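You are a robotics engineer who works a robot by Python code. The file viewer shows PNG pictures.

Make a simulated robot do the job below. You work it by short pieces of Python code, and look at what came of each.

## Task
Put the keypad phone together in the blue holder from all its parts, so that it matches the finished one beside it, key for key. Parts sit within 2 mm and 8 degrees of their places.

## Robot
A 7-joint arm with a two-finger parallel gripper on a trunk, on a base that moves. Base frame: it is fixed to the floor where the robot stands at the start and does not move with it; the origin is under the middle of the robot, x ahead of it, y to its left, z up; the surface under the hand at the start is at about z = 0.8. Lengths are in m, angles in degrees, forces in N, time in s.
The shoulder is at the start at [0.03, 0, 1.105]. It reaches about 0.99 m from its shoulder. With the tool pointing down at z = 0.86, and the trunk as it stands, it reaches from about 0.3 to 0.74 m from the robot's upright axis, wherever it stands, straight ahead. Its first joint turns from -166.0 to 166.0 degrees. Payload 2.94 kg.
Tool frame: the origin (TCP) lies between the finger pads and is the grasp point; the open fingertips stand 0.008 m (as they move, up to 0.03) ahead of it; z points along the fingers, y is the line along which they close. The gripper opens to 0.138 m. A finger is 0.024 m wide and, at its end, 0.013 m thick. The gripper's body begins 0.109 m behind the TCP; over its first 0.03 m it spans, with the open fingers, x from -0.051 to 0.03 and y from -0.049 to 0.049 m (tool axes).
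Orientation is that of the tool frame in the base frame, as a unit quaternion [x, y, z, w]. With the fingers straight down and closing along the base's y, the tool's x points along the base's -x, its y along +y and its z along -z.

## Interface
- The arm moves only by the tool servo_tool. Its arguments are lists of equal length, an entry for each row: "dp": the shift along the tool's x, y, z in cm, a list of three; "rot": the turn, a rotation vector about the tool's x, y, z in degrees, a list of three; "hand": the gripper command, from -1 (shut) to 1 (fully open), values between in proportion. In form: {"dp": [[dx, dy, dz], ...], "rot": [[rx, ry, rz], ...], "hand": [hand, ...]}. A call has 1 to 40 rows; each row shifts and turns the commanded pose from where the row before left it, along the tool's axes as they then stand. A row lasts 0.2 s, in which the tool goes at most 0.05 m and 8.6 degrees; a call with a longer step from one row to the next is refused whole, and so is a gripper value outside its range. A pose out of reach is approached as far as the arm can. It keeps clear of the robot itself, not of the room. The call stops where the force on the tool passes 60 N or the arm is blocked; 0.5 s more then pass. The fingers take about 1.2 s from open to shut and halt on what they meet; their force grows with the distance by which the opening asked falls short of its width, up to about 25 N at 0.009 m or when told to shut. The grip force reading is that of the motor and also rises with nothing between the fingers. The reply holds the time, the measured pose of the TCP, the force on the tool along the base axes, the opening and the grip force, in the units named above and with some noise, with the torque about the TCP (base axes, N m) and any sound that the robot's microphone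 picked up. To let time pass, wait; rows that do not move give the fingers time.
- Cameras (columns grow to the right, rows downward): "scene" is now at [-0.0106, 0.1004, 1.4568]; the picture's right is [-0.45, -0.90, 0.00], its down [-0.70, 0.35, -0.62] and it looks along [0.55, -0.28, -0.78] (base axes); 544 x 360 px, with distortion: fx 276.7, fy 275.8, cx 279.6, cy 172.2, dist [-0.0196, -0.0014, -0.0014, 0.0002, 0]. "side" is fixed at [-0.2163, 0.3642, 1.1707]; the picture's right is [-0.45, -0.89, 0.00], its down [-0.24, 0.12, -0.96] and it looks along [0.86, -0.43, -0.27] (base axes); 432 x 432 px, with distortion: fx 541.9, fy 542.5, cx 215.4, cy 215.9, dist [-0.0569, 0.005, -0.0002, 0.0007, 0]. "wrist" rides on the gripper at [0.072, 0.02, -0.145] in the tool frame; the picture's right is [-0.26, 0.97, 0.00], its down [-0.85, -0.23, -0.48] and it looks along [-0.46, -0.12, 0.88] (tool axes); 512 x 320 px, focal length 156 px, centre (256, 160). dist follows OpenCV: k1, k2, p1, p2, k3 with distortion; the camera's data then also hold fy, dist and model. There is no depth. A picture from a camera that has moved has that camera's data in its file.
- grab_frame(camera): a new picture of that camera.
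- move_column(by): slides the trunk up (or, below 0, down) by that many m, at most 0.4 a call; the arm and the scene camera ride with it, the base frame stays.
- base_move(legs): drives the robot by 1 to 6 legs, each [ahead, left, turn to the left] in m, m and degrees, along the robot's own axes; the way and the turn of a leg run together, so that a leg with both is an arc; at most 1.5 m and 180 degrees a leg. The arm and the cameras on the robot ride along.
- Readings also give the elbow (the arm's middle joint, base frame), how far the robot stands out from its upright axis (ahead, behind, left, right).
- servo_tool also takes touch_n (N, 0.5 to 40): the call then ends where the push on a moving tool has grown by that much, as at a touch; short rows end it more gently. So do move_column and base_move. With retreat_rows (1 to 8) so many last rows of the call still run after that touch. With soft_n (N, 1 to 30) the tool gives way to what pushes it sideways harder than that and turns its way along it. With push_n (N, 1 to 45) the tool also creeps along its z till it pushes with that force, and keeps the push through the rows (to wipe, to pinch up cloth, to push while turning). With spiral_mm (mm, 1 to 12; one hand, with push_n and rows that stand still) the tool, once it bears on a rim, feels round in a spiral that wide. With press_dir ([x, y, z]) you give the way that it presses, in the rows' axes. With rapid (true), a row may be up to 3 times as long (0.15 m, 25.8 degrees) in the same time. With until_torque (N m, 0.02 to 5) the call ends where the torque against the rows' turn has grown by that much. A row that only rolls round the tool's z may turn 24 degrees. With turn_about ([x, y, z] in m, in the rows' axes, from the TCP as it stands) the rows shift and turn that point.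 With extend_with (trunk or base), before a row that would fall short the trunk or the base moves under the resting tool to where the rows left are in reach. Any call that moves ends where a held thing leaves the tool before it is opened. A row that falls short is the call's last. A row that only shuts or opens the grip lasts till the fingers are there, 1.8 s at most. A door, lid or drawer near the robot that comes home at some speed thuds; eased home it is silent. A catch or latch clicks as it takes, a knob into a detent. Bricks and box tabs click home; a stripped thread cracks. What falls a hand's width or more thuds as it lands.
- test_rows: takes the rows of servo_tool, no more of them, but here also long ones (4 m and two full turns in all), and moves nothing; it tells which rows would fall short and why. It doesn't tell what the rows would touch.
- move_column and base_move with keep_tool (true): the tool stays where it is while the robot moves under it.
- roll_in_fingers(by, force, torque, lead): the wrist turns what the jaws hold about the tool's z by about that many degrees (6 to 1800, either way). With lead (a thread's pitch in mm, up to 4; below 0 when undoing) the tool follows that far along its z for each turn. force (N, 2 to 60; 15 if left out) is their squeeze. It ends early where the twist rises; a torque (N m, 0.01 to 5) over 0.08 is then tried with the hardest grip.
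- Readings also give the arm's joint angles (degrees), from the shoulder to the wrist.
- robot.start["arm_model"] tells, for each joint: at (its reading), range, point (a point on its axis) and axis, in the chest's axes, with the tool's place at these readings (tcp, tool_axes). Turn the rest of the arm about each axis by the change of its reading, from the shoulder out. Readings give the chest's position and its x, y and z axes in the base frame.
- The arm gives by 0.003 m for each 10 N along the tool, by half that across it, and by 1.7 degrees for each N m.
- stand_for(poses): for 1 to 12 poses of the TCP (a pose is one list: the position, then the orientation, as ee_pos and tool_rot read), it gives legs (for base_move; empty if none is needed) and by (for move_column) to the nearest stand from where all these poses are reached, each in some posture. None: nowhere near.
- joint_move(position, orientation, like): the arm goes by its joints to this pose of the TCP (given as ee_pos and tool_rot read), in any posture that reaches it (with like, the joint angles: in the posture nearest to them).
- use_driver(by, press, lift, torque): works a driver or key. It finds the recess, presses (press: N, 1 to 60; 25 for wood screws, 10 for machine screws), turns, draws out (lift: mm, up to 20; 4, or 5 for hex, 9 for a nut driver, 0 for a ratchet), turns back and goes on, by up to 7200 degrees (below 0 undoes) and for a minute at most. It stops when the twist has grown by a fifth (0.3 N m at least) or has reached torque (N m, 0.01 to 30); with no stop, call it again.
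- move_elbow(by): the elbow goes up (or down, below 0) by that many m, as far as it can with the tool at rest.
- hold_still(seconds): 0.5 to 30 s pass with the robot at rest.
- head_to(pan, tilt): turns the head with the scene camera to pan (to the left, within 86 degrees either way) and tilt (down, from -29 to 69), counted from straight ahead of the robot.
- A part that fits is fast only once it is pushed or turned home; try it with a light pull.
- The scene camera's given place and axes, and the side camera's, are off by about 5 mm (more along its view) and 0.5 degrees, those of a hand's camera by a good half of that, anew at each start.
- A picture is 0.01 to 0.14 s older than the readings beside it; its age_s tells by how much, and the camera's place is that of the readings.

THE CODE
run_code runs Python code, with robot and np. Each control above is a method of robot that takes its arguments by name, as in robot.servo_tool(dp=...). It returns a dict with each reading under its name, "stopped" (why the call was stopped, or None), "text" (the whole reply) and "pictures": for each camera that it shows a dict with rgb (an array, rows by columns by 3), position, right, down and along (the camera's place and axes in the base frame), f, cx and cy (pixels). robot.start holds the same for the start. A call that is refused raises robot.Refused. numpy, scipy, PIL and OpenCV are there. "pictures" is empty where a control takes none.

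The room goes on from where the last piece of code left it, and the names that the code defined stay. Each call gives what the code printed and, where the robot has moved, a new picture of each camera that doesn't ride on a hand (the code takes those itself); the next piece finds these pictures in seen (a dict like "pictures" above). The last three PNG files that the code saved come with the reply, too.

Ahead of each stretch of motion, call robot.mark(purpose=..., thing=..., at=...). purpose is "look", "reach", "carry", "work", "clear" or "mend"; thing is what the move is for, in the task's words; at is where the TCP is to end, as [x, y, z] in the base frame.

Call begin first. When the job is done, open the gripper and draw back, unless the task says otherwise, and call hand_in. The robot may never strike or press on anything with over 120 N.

Request:
begin()

```text
The code runs in /workdir/runs/start0.
t: 0.0
ee_pos: [0.4035, -0.0104, 1.0469]
tool_rot: [0.0, 1.0, 0.001, -0.001]
wrist_force: [-1.4, -0.5, 0.0]
wrist_torque: [-0.01, 0.0, 0.0]
grip_width: 0.1381
gripper_force: 0.0
joint angles: [0.5, 2.9, -1.2, 116.6, 0.1, 60.5, -1.7]
elbow: [0.0825, -0.0015, 1.4613]
trunk travel left (down, up): [-0.325, 0.129]
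robot x, y, heading: [-0.0032, 0.0024, 0.0]
stands out: [0.455, 0.283, 0.283, 0.283]
chest position: [0.0004, 0.0011, 1.1058]
chest axes: [[1.0, 0.0, 0.0], [0.0, 1.0, 0.0], [0.0, 0.0, 1.0]]
head pan, tilt: [-26.5, 51.7]
at 0 s; pictures: scene, side
```

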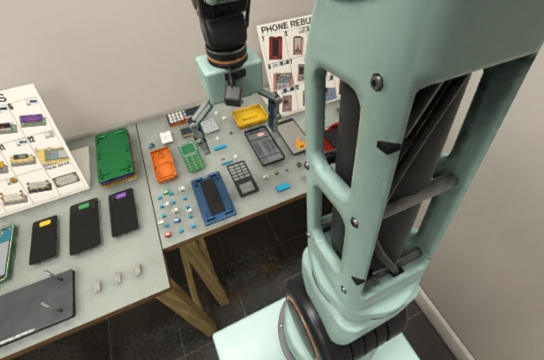

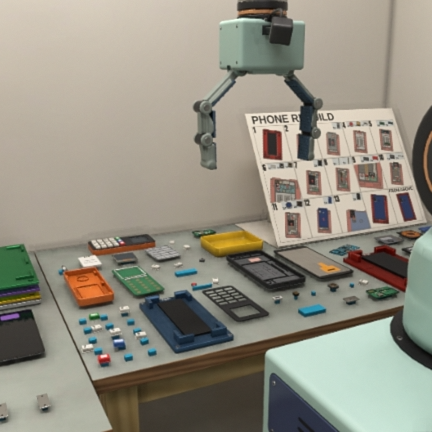

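```python
from PIL import Image
import cv2, json
print(robot.start.keys())
for k,v in robot.start.items():
    if k not in('pictures','text'): print(k,v)
P={}
for c in ['scene','side','wrist']:
    r=robot.grab_frame(camera=c)
    print(r.keys())
    p=r['pictures'][c]; P[c]=p
    print({k:v for k,v in p.items() if k!='rgb'})
    im=Image.fromarray(p['rgb']); im=im.resize((im.width*3,im.height*3),Image.LANCZOS); im.save(f'{c}.png')
```

```text
dict_keys(['stopped', 'text', 't', 'ee_pos', 'tool_rot', 'wrist_force', 'wrist_torque', 'grip_width', 'gripper_force', 'joint angles', 'elbow', 'trunk travel left (down, up)', 'robot x, y, heading', 'stands out', 'chest position', 'chest axes', 'head pan, tilt', 'pictures', 'arm_model'])
stopped None
t 0.0
ee_pos [0.4035, -0.0104, 1.0469]
tool_rot [0.0, 1.0, 0.001, -0.001]
wrist_force [-1.4, -0.5, 0.0]
wrist_torque [-0.01, 0.0, 0.0]
grip_width 0.1381
gripper_force 0.0
joint angles [0.5, 2.9, -1.2, 116.6, 0.1, 60.5, -1.7]
elbow [0.0825, -0.0015, 1.4613]
trunk travel left (down, up) [-0.325, 0.129]
robot x, y, heading [-0.0032, 0.0024, 0.0]
stands out [0.455, 0.283, 0.283, 0.283]
chest position [0.0004, 0.0011, 1.1058]
chest axes [[1.0, 0.0, 0.0], [0.0, 1.0, 0.0], [0.0, 0.0, 1.0]]
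head pan, tilt [-26.5, 51.7]
arm_model {'at': [0.48, 2.9, -1.21, 116.64, 0.07, 60.47, -1.72], 'range': [[-164.0, 164.0], [-84.0, 118.0], [-147.0, 147.0], [2.0, 147.0], [-164.0, 164.0], [-115.0, 115.0], [-172.0, 172.0]], 'point': [[0.03, 0.0, -0.14], [0.03, 0.0, 0.0], [0.0355, 0.0, 0.1079], [0.0824, -0.0012, 0.3578], [0.1966, -0.0046, 0.3324], [0.4036, -0.0108, 0.215], [0.4036, -0.0108, 0.145]], 'axis': [[0.0, 0.0, -1.0], [0.0084, 1.0, 0.0], [0.0506, -0.0004, 0.9987], [0.0294, 0.9996, -0.0011], [0.8697, -0.0261, -0.493], [0.03, 0.9995, 0.0], [0.0, 0.0, -1.0]], 'slides': [False, False, False, False, False, False, False], 'tcp': [0.4036, -0.0108, -0.057], 'tool_axes': [[-1.0, 0.0001, 0.0], [0.0001, 1.0, 0.0], [0.0, 0.0, -1.0]]}
dict_keys(['stopped', 'text', 'taken', 'pictures'])
{'position': array([-0.0106,  0.1004,  1.4568]), 'right': array([-0.4461, -0.895 ,  0.    ]), 'down': array([-0.7025,  0.3502, -0.6196]), 'along': array([ 0.5545, -0.2764, -0.7849]), 'f': 276.7, 'cx': 279.6, 'cy': 172.2, 'fy': 275.8, 'dist': array([-0.0196, -0.0014, -0.0014,  0.0002,  0.    ]), 'model': 'radial', 'age_s': 0.051}
dict_keys(['stopped', 'text', 'taken', 'pictures'])
{'position': array([-0.2163,  0.3642,  1.1707]), 'right': array([-0.4464, -0.8949,  0.    ]), 'down': array([-0.245 ,  0.1222, -0.9618]), 'along': array([ 0.8606, -0.4293, -0.2738]), 'f': 541.9, 'cx': 215.4, 'cy': 215.9, 'fy': 542.5, 'dist': array([-0.0569,  0.005 , -0.0002,  0.0007,  0.    ]), 'model': 'radial', 'age_s': 0.029}
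dict_keys(['stopped', 'text', 'taken', 'pictures'])
{'position': array([0.3317, 0.0097, 1.1927]), 'right': array([0.2607, 0.9655, 0.0017]), 'down': array([ 0.8492, -0.2302,  0.4754]), 'along': array([ 0.4594, -0.1225, -0.8798]), 'f': 156.4, 'cx': 256.0, 'cy': 160.0, 'age_s': 0.029}
at 0 s; pictures: scene.png, side.png, wrist.png
```

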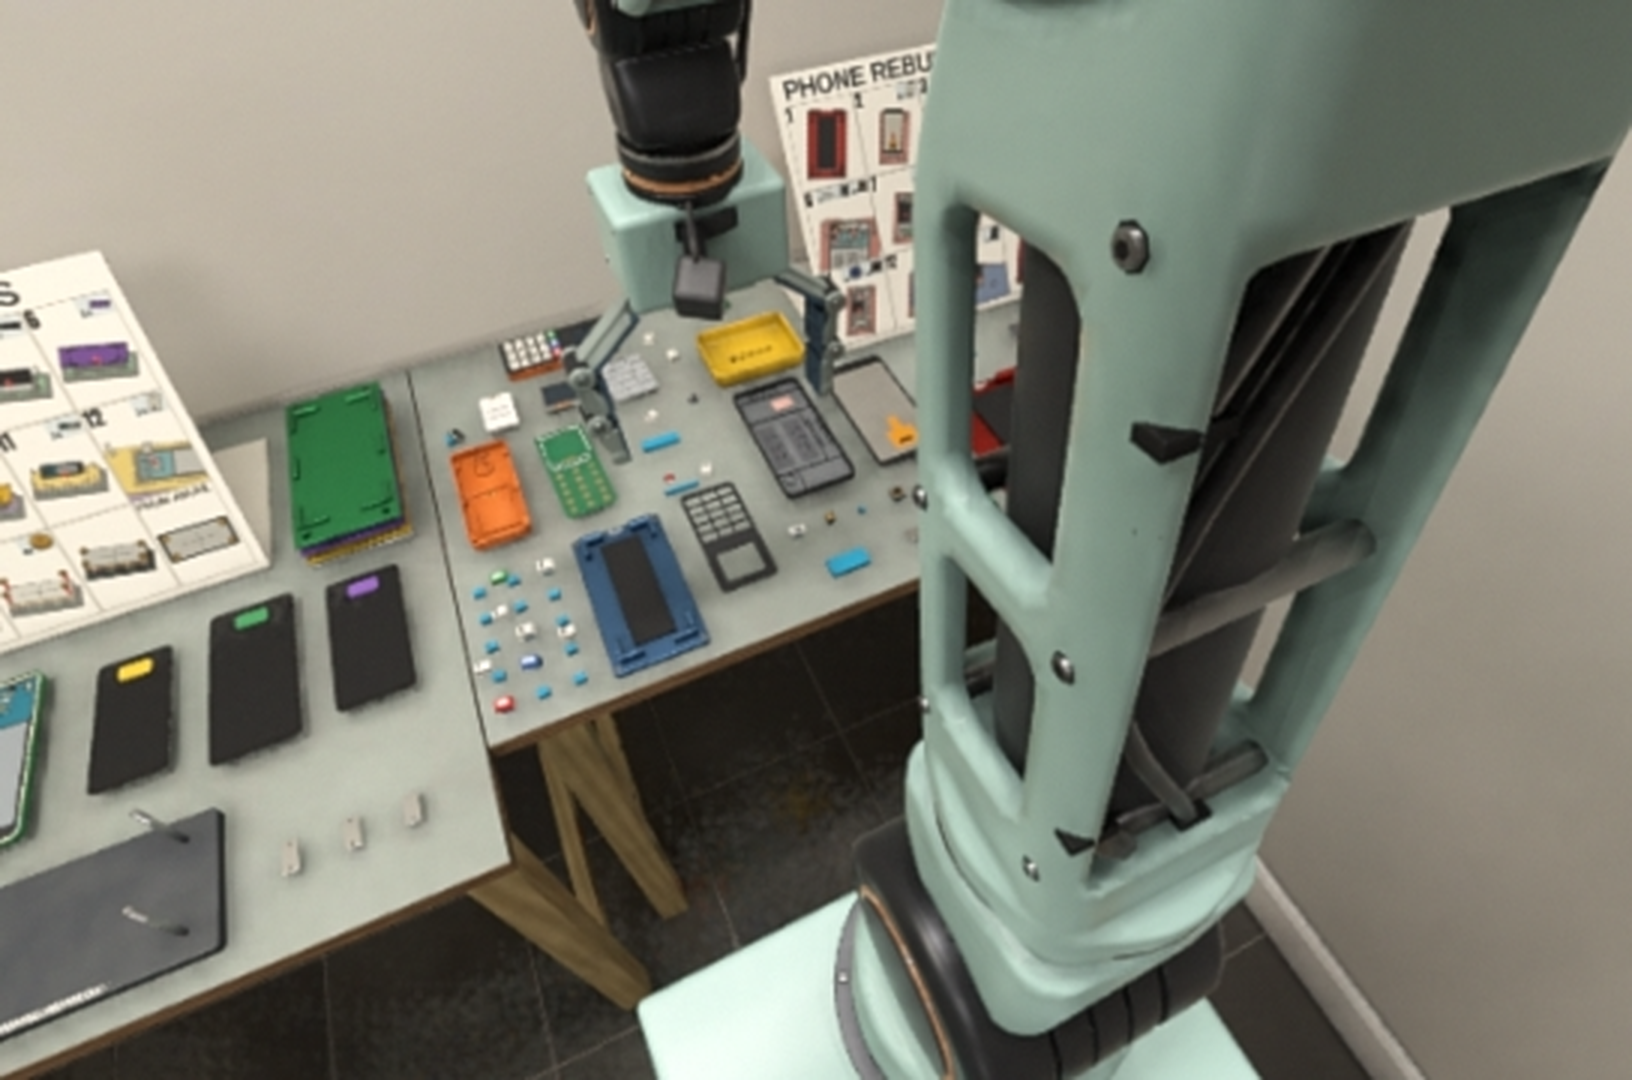

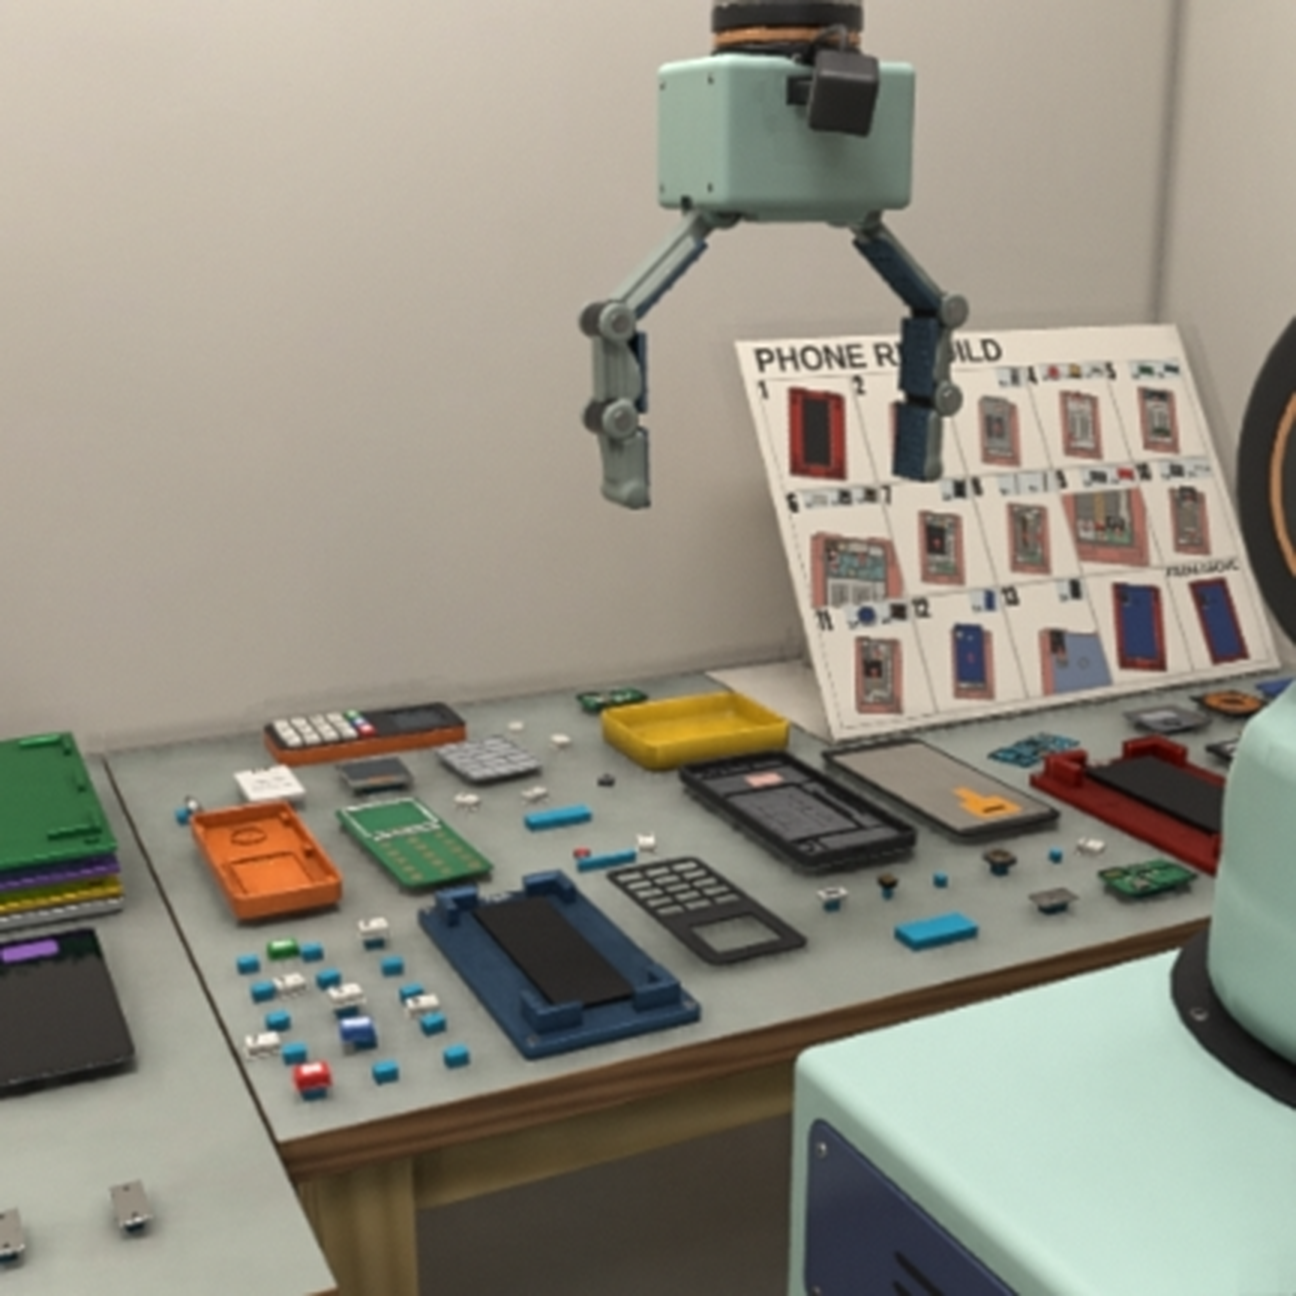

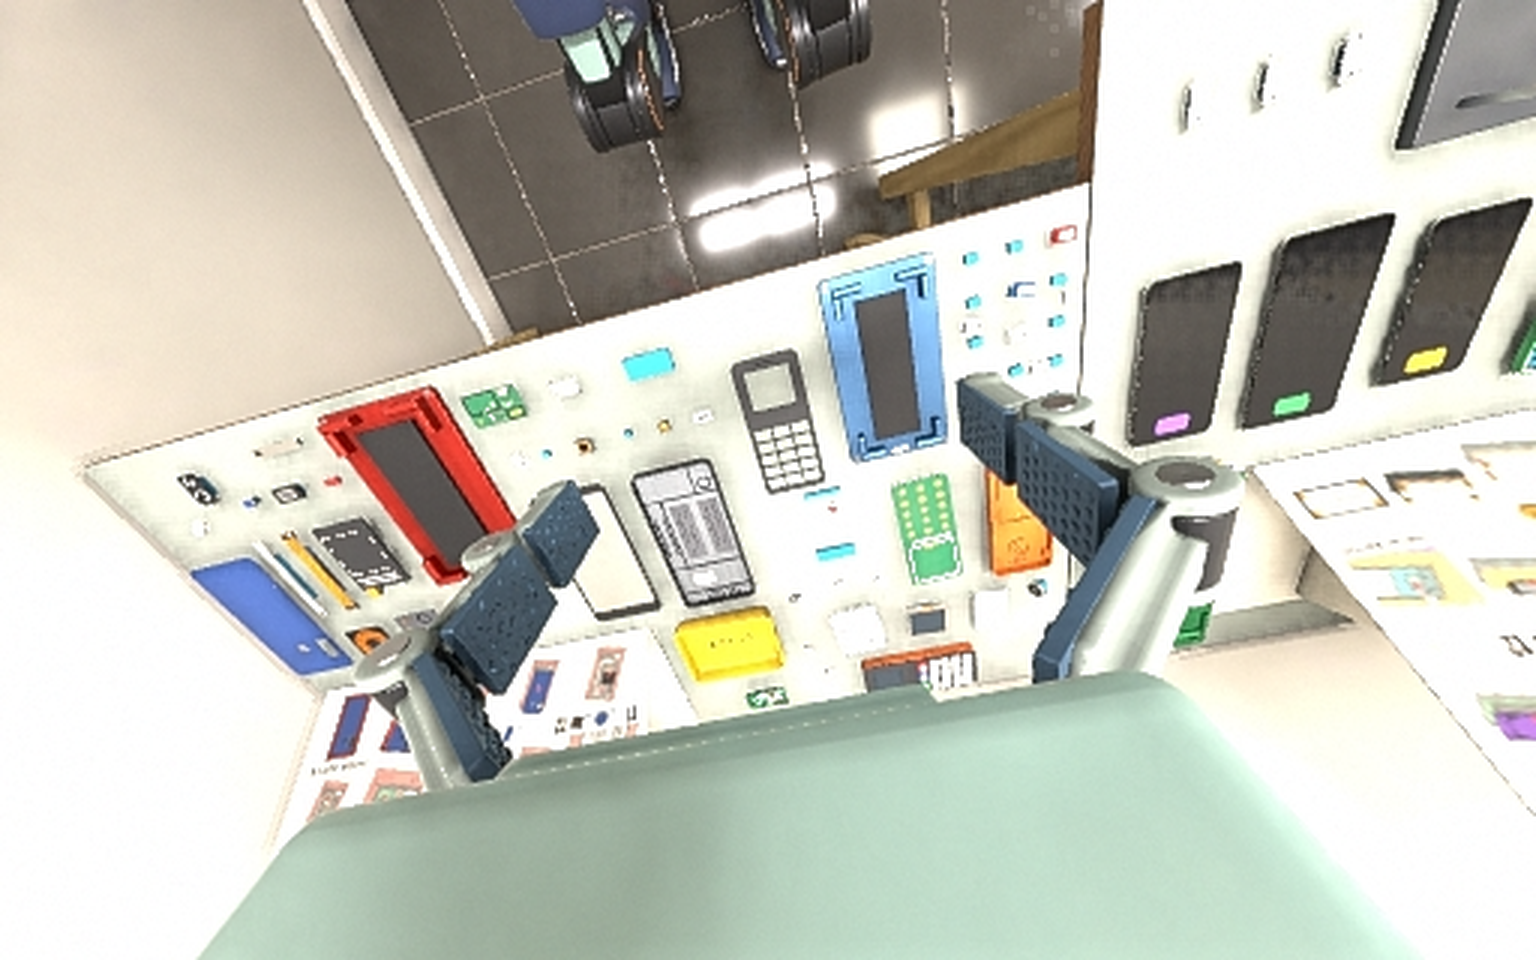

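```python
from scipy.spatial.transform import Rotation as Rot
def grab(c,n=6):
    acc=None
    for i in range(n):
        p=robot.grab_frame(camera=c)['pictures'][c]
        acc=p['rgb'].astype(np.float32) if acc is None else acc+p['rgb']
    p=dict(p); p['rgb']=acc/n
    return p
def proj(p,X):
    X=np.asarray(X,float); d=X-p['position']
    z=d@p['along']; x=d@p['right']/z; y=d@p['down']/z
    if 'dist' in p:
        k1,k2,p1,p2,k3=p['dist']; r2=x*x+y*y; s=1+k1*r2+k2*r2*r2+k3*r2**3
        x,y=x*s+2*p1*x*y+p2*(r2+2*x*x), y*s+p1*(r2+2*y*y)+2*p2*x*y
    return np.stack([p['cx']+p['f']*x,p['cy']+p.get('fy',p['f'])*y],-1)
def ray(p,uv):
    uv=np.asarray(uv,float)
    x=(uv[...,0]-p['cx'])/p['f']; y=(uv[...,1]-p['cy'])/p.get('fy',p['f'])
    if 'dist' in p:
        k1,k2,p1,p2,k3=p['dist']; x0,y0=x,y
        for i in range(10):
            r2=x*x+y*y; s=1+k1*r2+k2*r2*r2+k3*r2**3
            x,y=(x0-2*p1*x*y-p2*(r2+2*x*x))/s,(y0-p1*(r2+2*y*y)-2*p2*x*y)/s
    return x[...,None]*p['right']+y[...,None]*p['down']+p['along']
def back(p,uv,z):
    d=ray(p,uv); t=(z-p['position'][2])/d[...,2]
    return p['position']+d*t[...,None]
from PIL import ImageDraw
def ortho(p,x0,x1,y0,y1,z,res=0.0004,grid=0.02,name=None,gamma=1.0):
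    # picture: up = +x, left = +y
    xs=np.arange(x1,x0,-res); ys=np.arange(y1,y0,-res)
    X=np.stack(list(np.meshgrid(xs,ys,indexing='ij'))+[np.full((len(xs),len(ys)),z)],-1)
    uv=proj(p,X).astype(np.float32)
    im=cv2.remap(p['rgb'].astype(np.float32),uv[...,0],uv[...,1],cv2.INTER_CUBIC)
    im=255*(np.clip(im,0,255)/255)**gamma
    I=Image.fromarray(im.astype(np.uint8))
    if grid:
        d=ImageDraw.Draw(I)
        gx=np.arange(np.ceil(x0/grid-1e-9)*grid,x1,grid); gy=np.arange(np.ceil(y0/grid-1e-9)*grid,y1,grid)
        for x in gx:
            d.text((0,(x1-x)/res-5),f'{x*1000:.0f}',fill=(255,0,0))
            for y in gy:
                u=(y1-y)/res; v=(x1-x)/res
                d.line([u-2,v,u+2,v],fill=(255,0,255)); d.line([u,v-2,u,v+2],fill=(255,0,255))
        for y in gy: d.text(((y1-y)/res-8,0),f'{y*1000:.0f}',fill=(255,0,0))
    if name: I.save(name)
    return I
def crop(p,u0,u1,v0,v1,s,name=None,gamma=1.0):
    im=np.clip(p['rgb'][v0:v1,u0:u1],0,255).astype(np.float32)
    im=cv2.resize(im,None,fx=s,fy=s,interpolation=cv2.INTER_CUBIC)
    im=255*(np.clip(im,0,255)/255)**gamma
    I=Image.fromarray(im.astype(np.uint8))
    if name: I.save(name)
    return I
P0={c:grab(c,16) for c in ['scene','side','wrist']}
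crop(P0['side'],50,280,220,380,7,'a.png')
crop(P0['scene'],135,285,95,250,8,'b.png')
crop(P0['wrist'],230,380,60,245,7,'c.png',gamma=2.5)
```

```text
at 0 s; pictures: a.png, b.png, c.png
```

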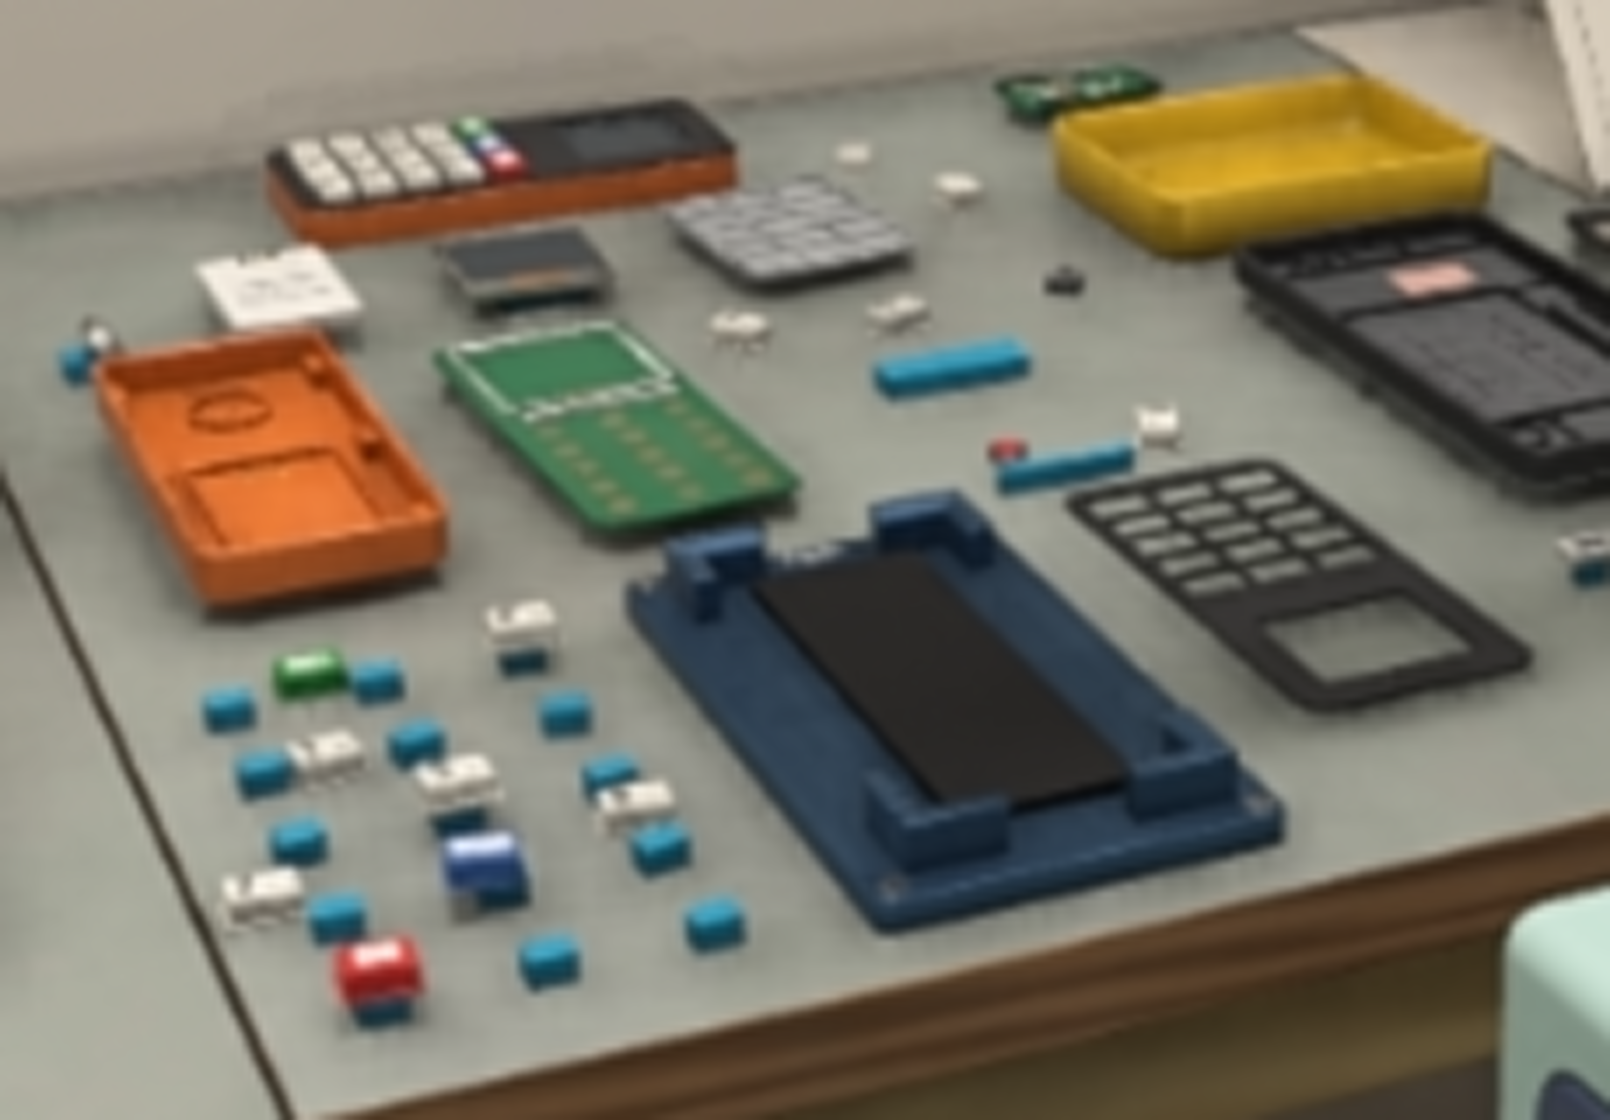

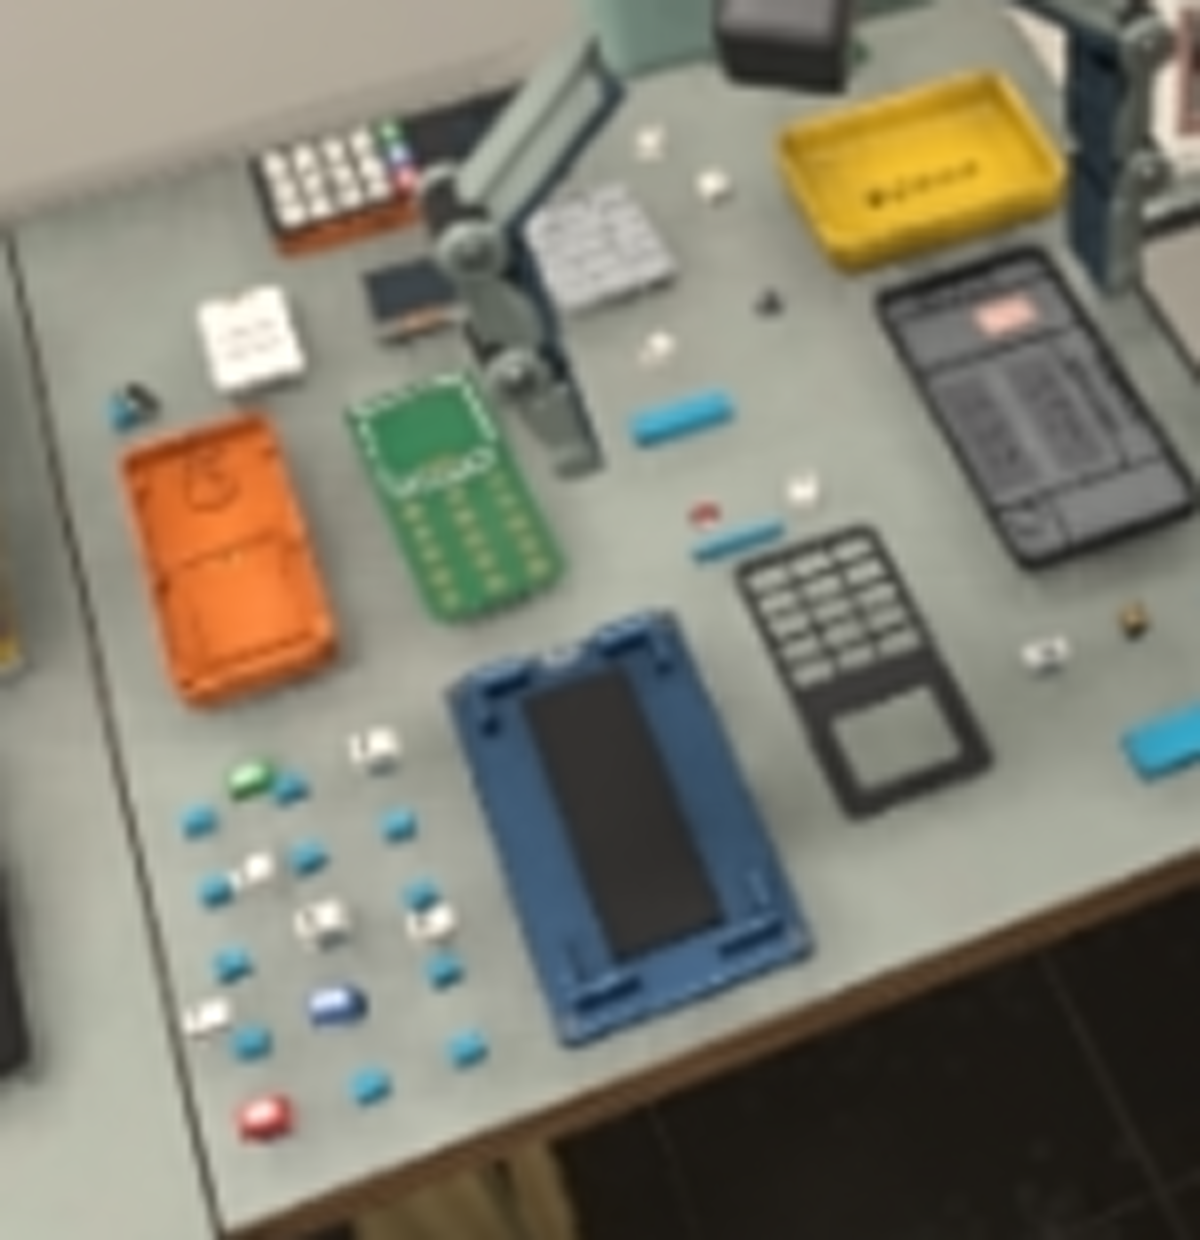

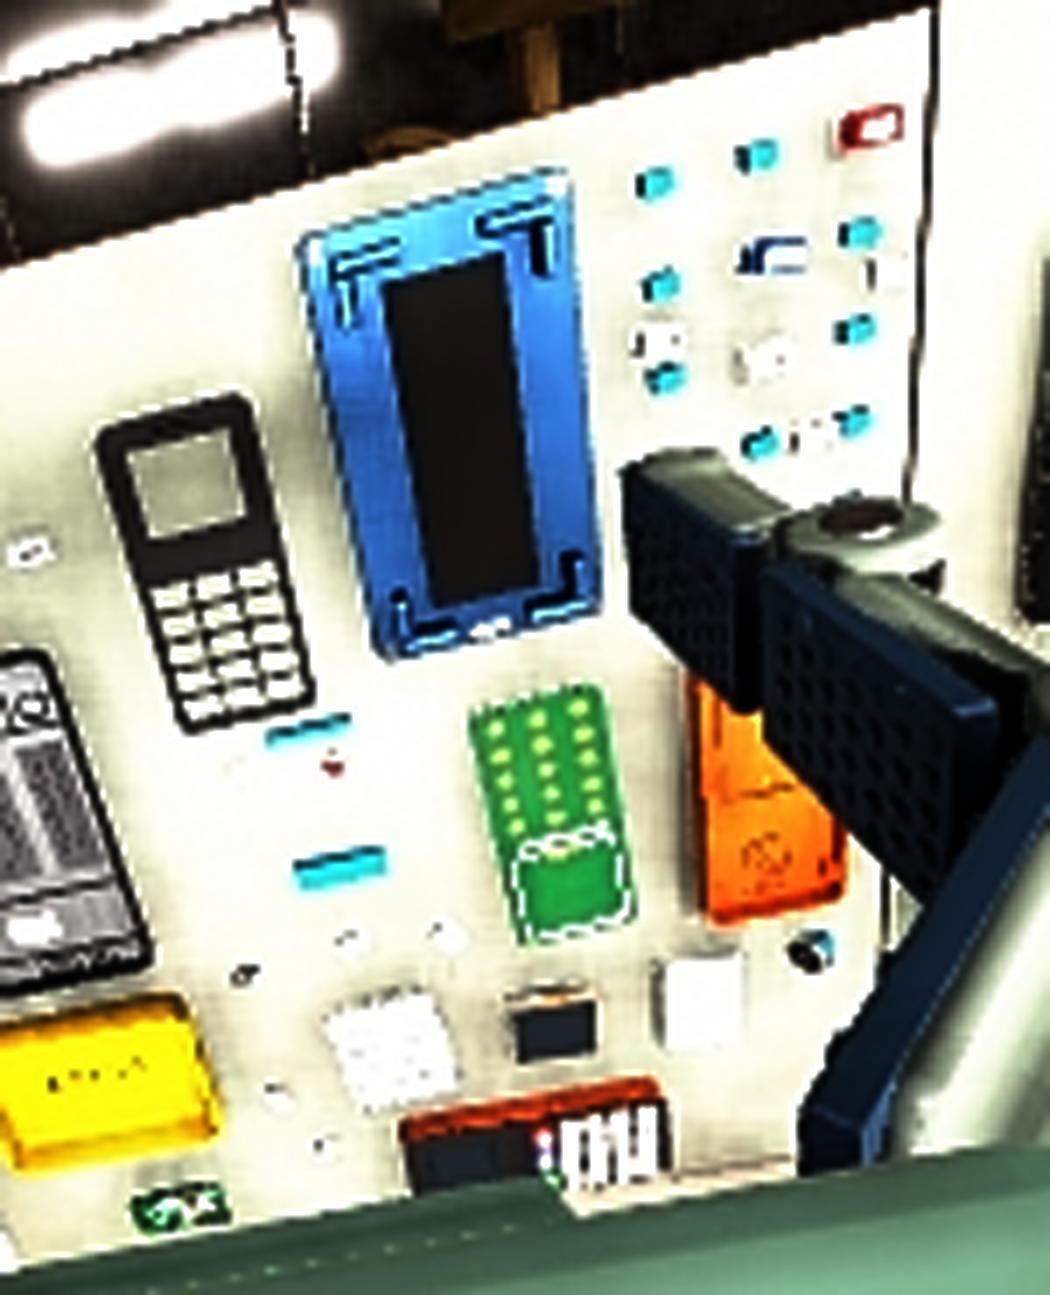

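```python
def tri(obs):
    A=np.zeros((3,3)); b=np.zeros(3); L=[]
    for p,uv in obs:
        d=ray(p,np.array(uv,float)); d/=np.linalg.norm(d); M=np.eye(3)-np.outer(d,d)
        A+=M; b+=M@p['position']; L.append((M,p['position']))
    X=np.linalg.solve(A,b)
    return X,[round(float(np.linalg.norm(M@(X-o)))*1000,1) for M,o in L]
sd=lambda u,v:(P0['side'],(50+(u+.5)/7-.5,220+(v+.5)/7-.5))
sc=lambda u,v:(P0['scene'],(135+(u+.5)/8-.5,95+(v+.5)/8-.5))
wr=lambda u,v:(P0['wrist'],(230+(u+.5)/7-.5,60+(v+.5)/7-.5))
for o in [[sd(716,925),sc(467,1050),wr(654,182)],[sd(550,960),sc(370,1087),wr(757,156)],[sd(300,843),sc(232,965),wr(855,330)],[sd(953,367),sc(682,418),wr(340,868)],[sd(1065,280),sc(768,302),wr(245,975)],[sd(1066,468),sc(738,541),wr(308,730)]]:
    print(np.round(tri(o)[0],4),tri(o)[1], np.round(tri(o[:2])[0],4), np.round(tri(o[1:])[0],4))
ortho(P0['scene'],0.28,0.72,-0.35,0.22,0.805,0.0004,name='a.png')
ortho(P0['wrist'],0.28,0.72,-0.6,0.22,0.805,0.0005,name='b.png',gamma=2)
crop(P0['side'],240,432,215,335,8,'c.png')
```

```text
[0.3921 0.1532 0.8014] [1.6, 0.6, 2.0] [0.3933 0.1539 0.8012] [0.3913 0.1523 0.8024]
[0.393  0.1855 0.8016] [1.8, 0.5, 2.0] [0.3943 0.1861 0.8013] [0.3922 0.1844 0.8025]
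[0.4573 0.2164 0.802 ] [1.6, 1.3, 2.0] [0.4603 0.2168 0.8005] [0.4554 0.2145 0.8051]
[ 0.6351 -0.0012  0.8005] [1.3, 2.2, 1.0] [ 0.6375 -0.0024  0.799 ] [ 0.6266 -0.001   0.8098]
[ 0.6864 -0.0571  0.7982] [0.9, 2.0, 1.2] [ 0.6882 -0.0584  0.7971] [ 0.6776 -0.0557  0.8069]
[5.626e-01 2.000e-04 8.002e-01] [1.3, 1.7, 0.6] [ 5.643e-01 -6.000e-04  7.991e-01] [0.5593 0.     0.8043]
at 0 s; pictures: a.png, b.png, c.png
```

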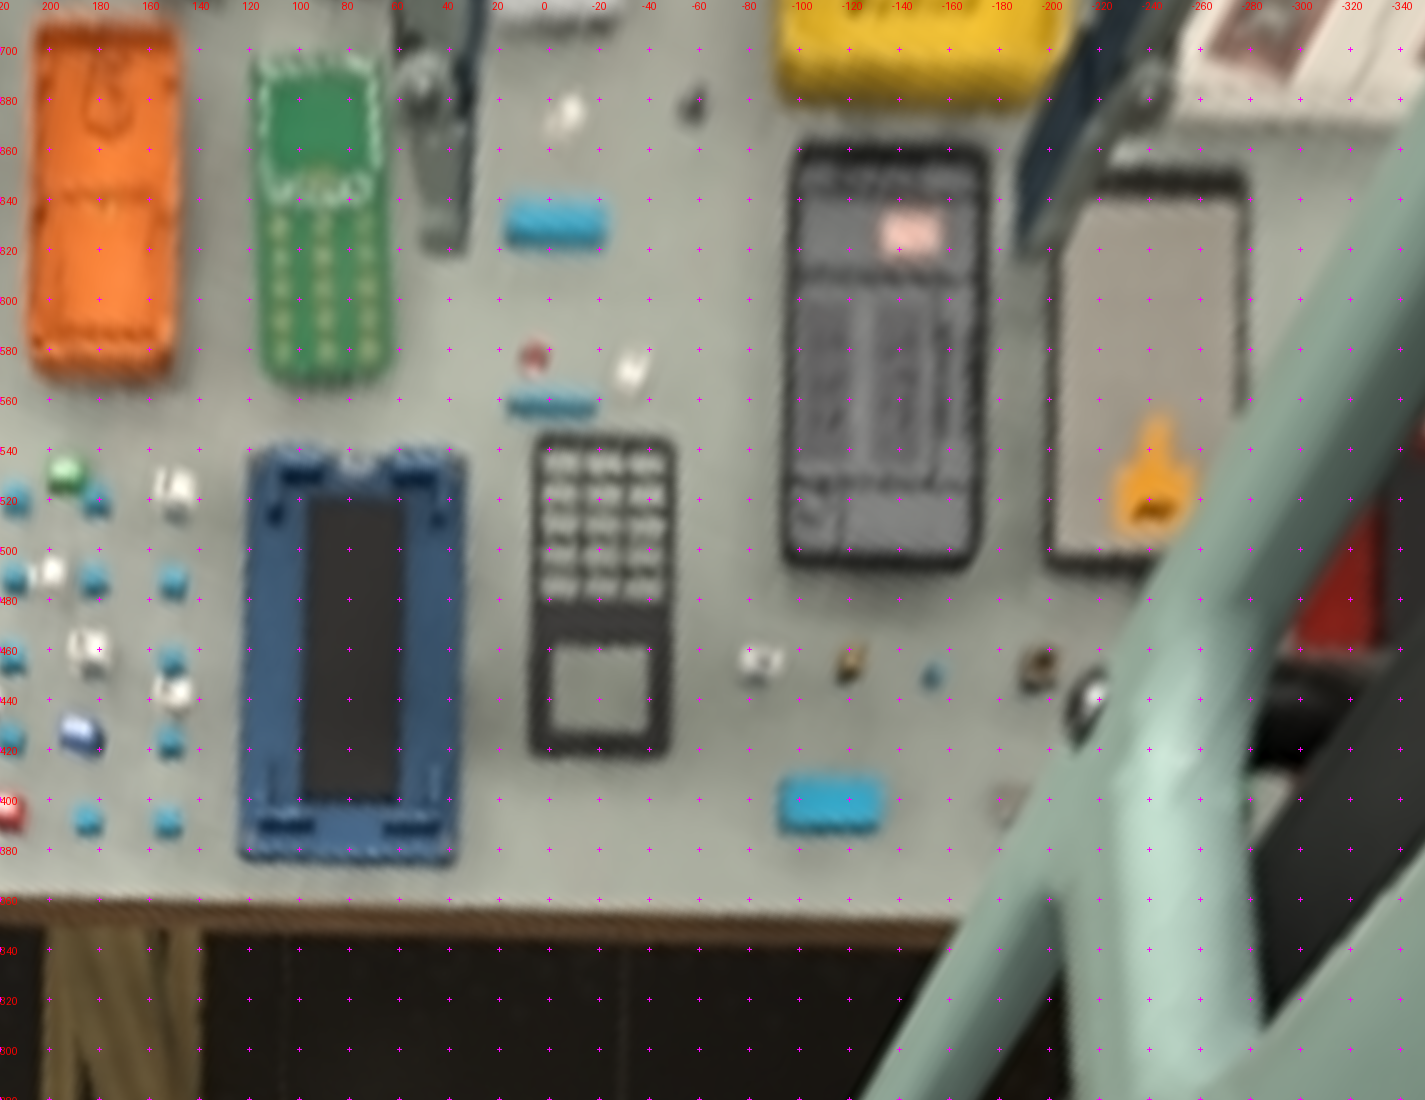

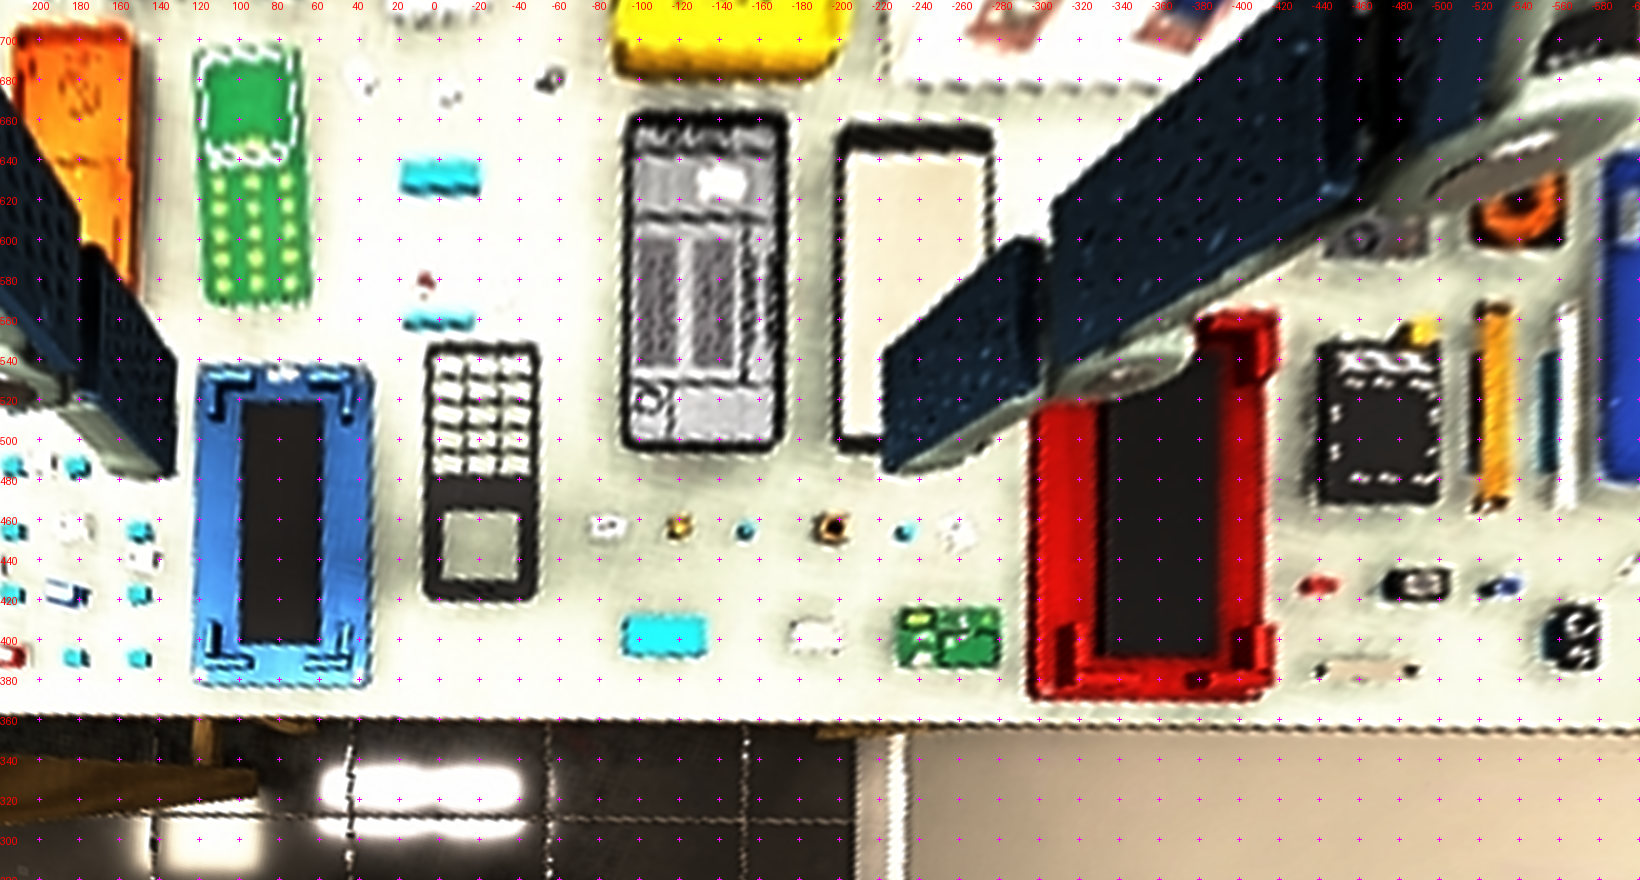

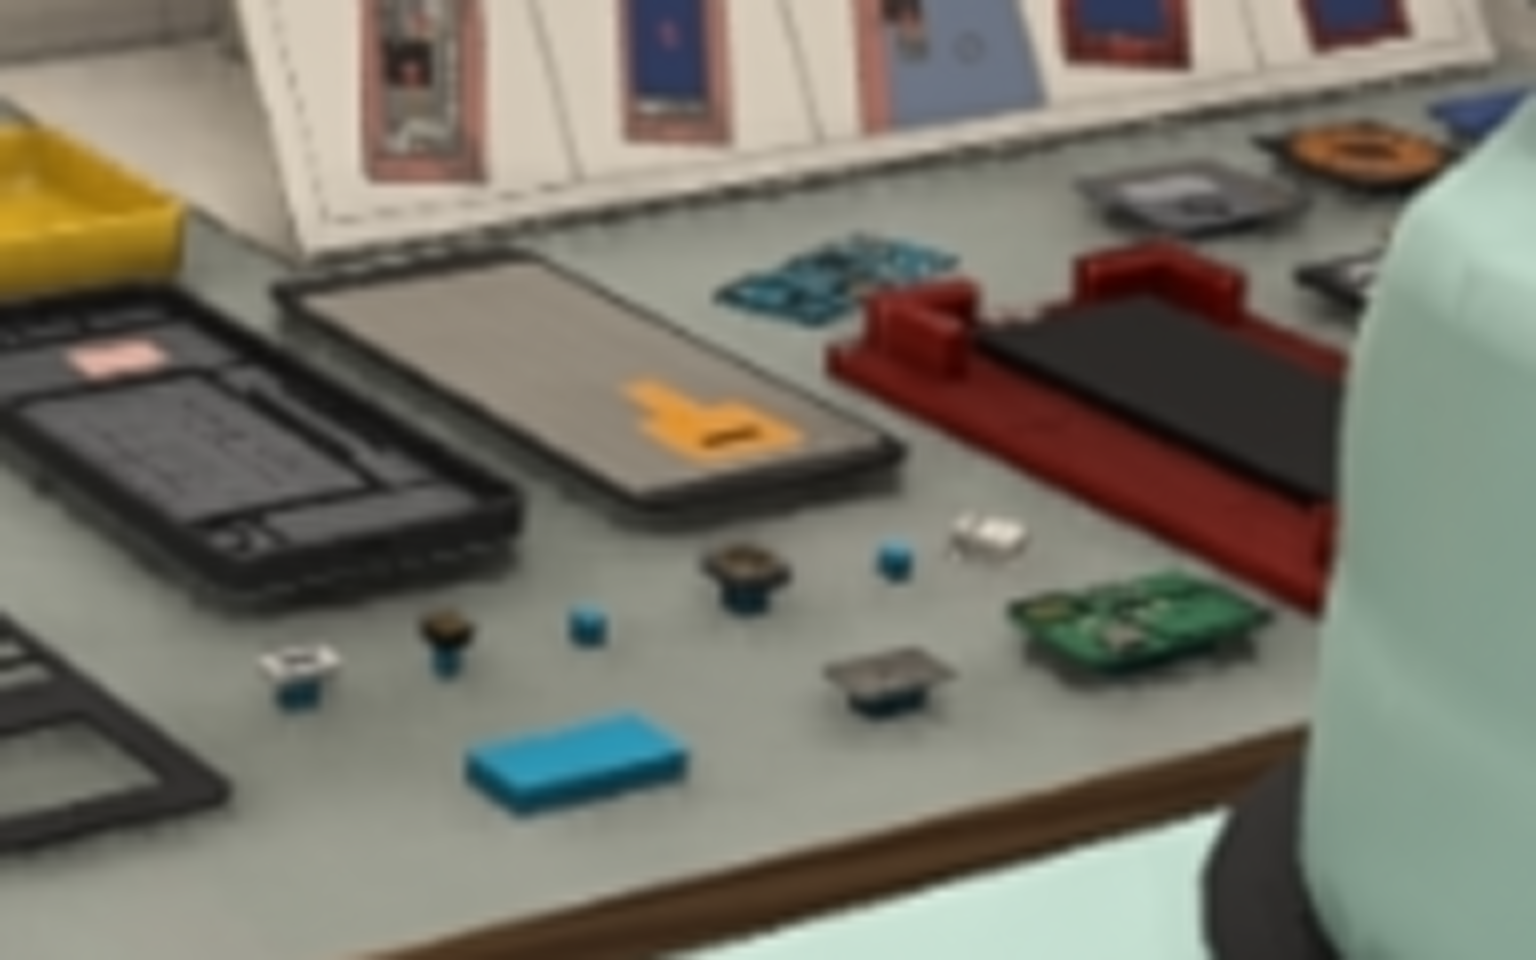

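```python
ortho(P0['scene'],0.54,0.92,-0.3,0.3,0.803,0.0004,name='a.png')
ortho(P0['wrist'],0.33,0.92,-0.78,0.28,0.803,0.00065,grid=0.04,name='b.png',gamma=2.5)
crop(P0['wrist'],20,190,115,240,9,'c.png',gamma=2.5)
```

```text
at 0 s; pictures: a.png, b.png, c.png
```

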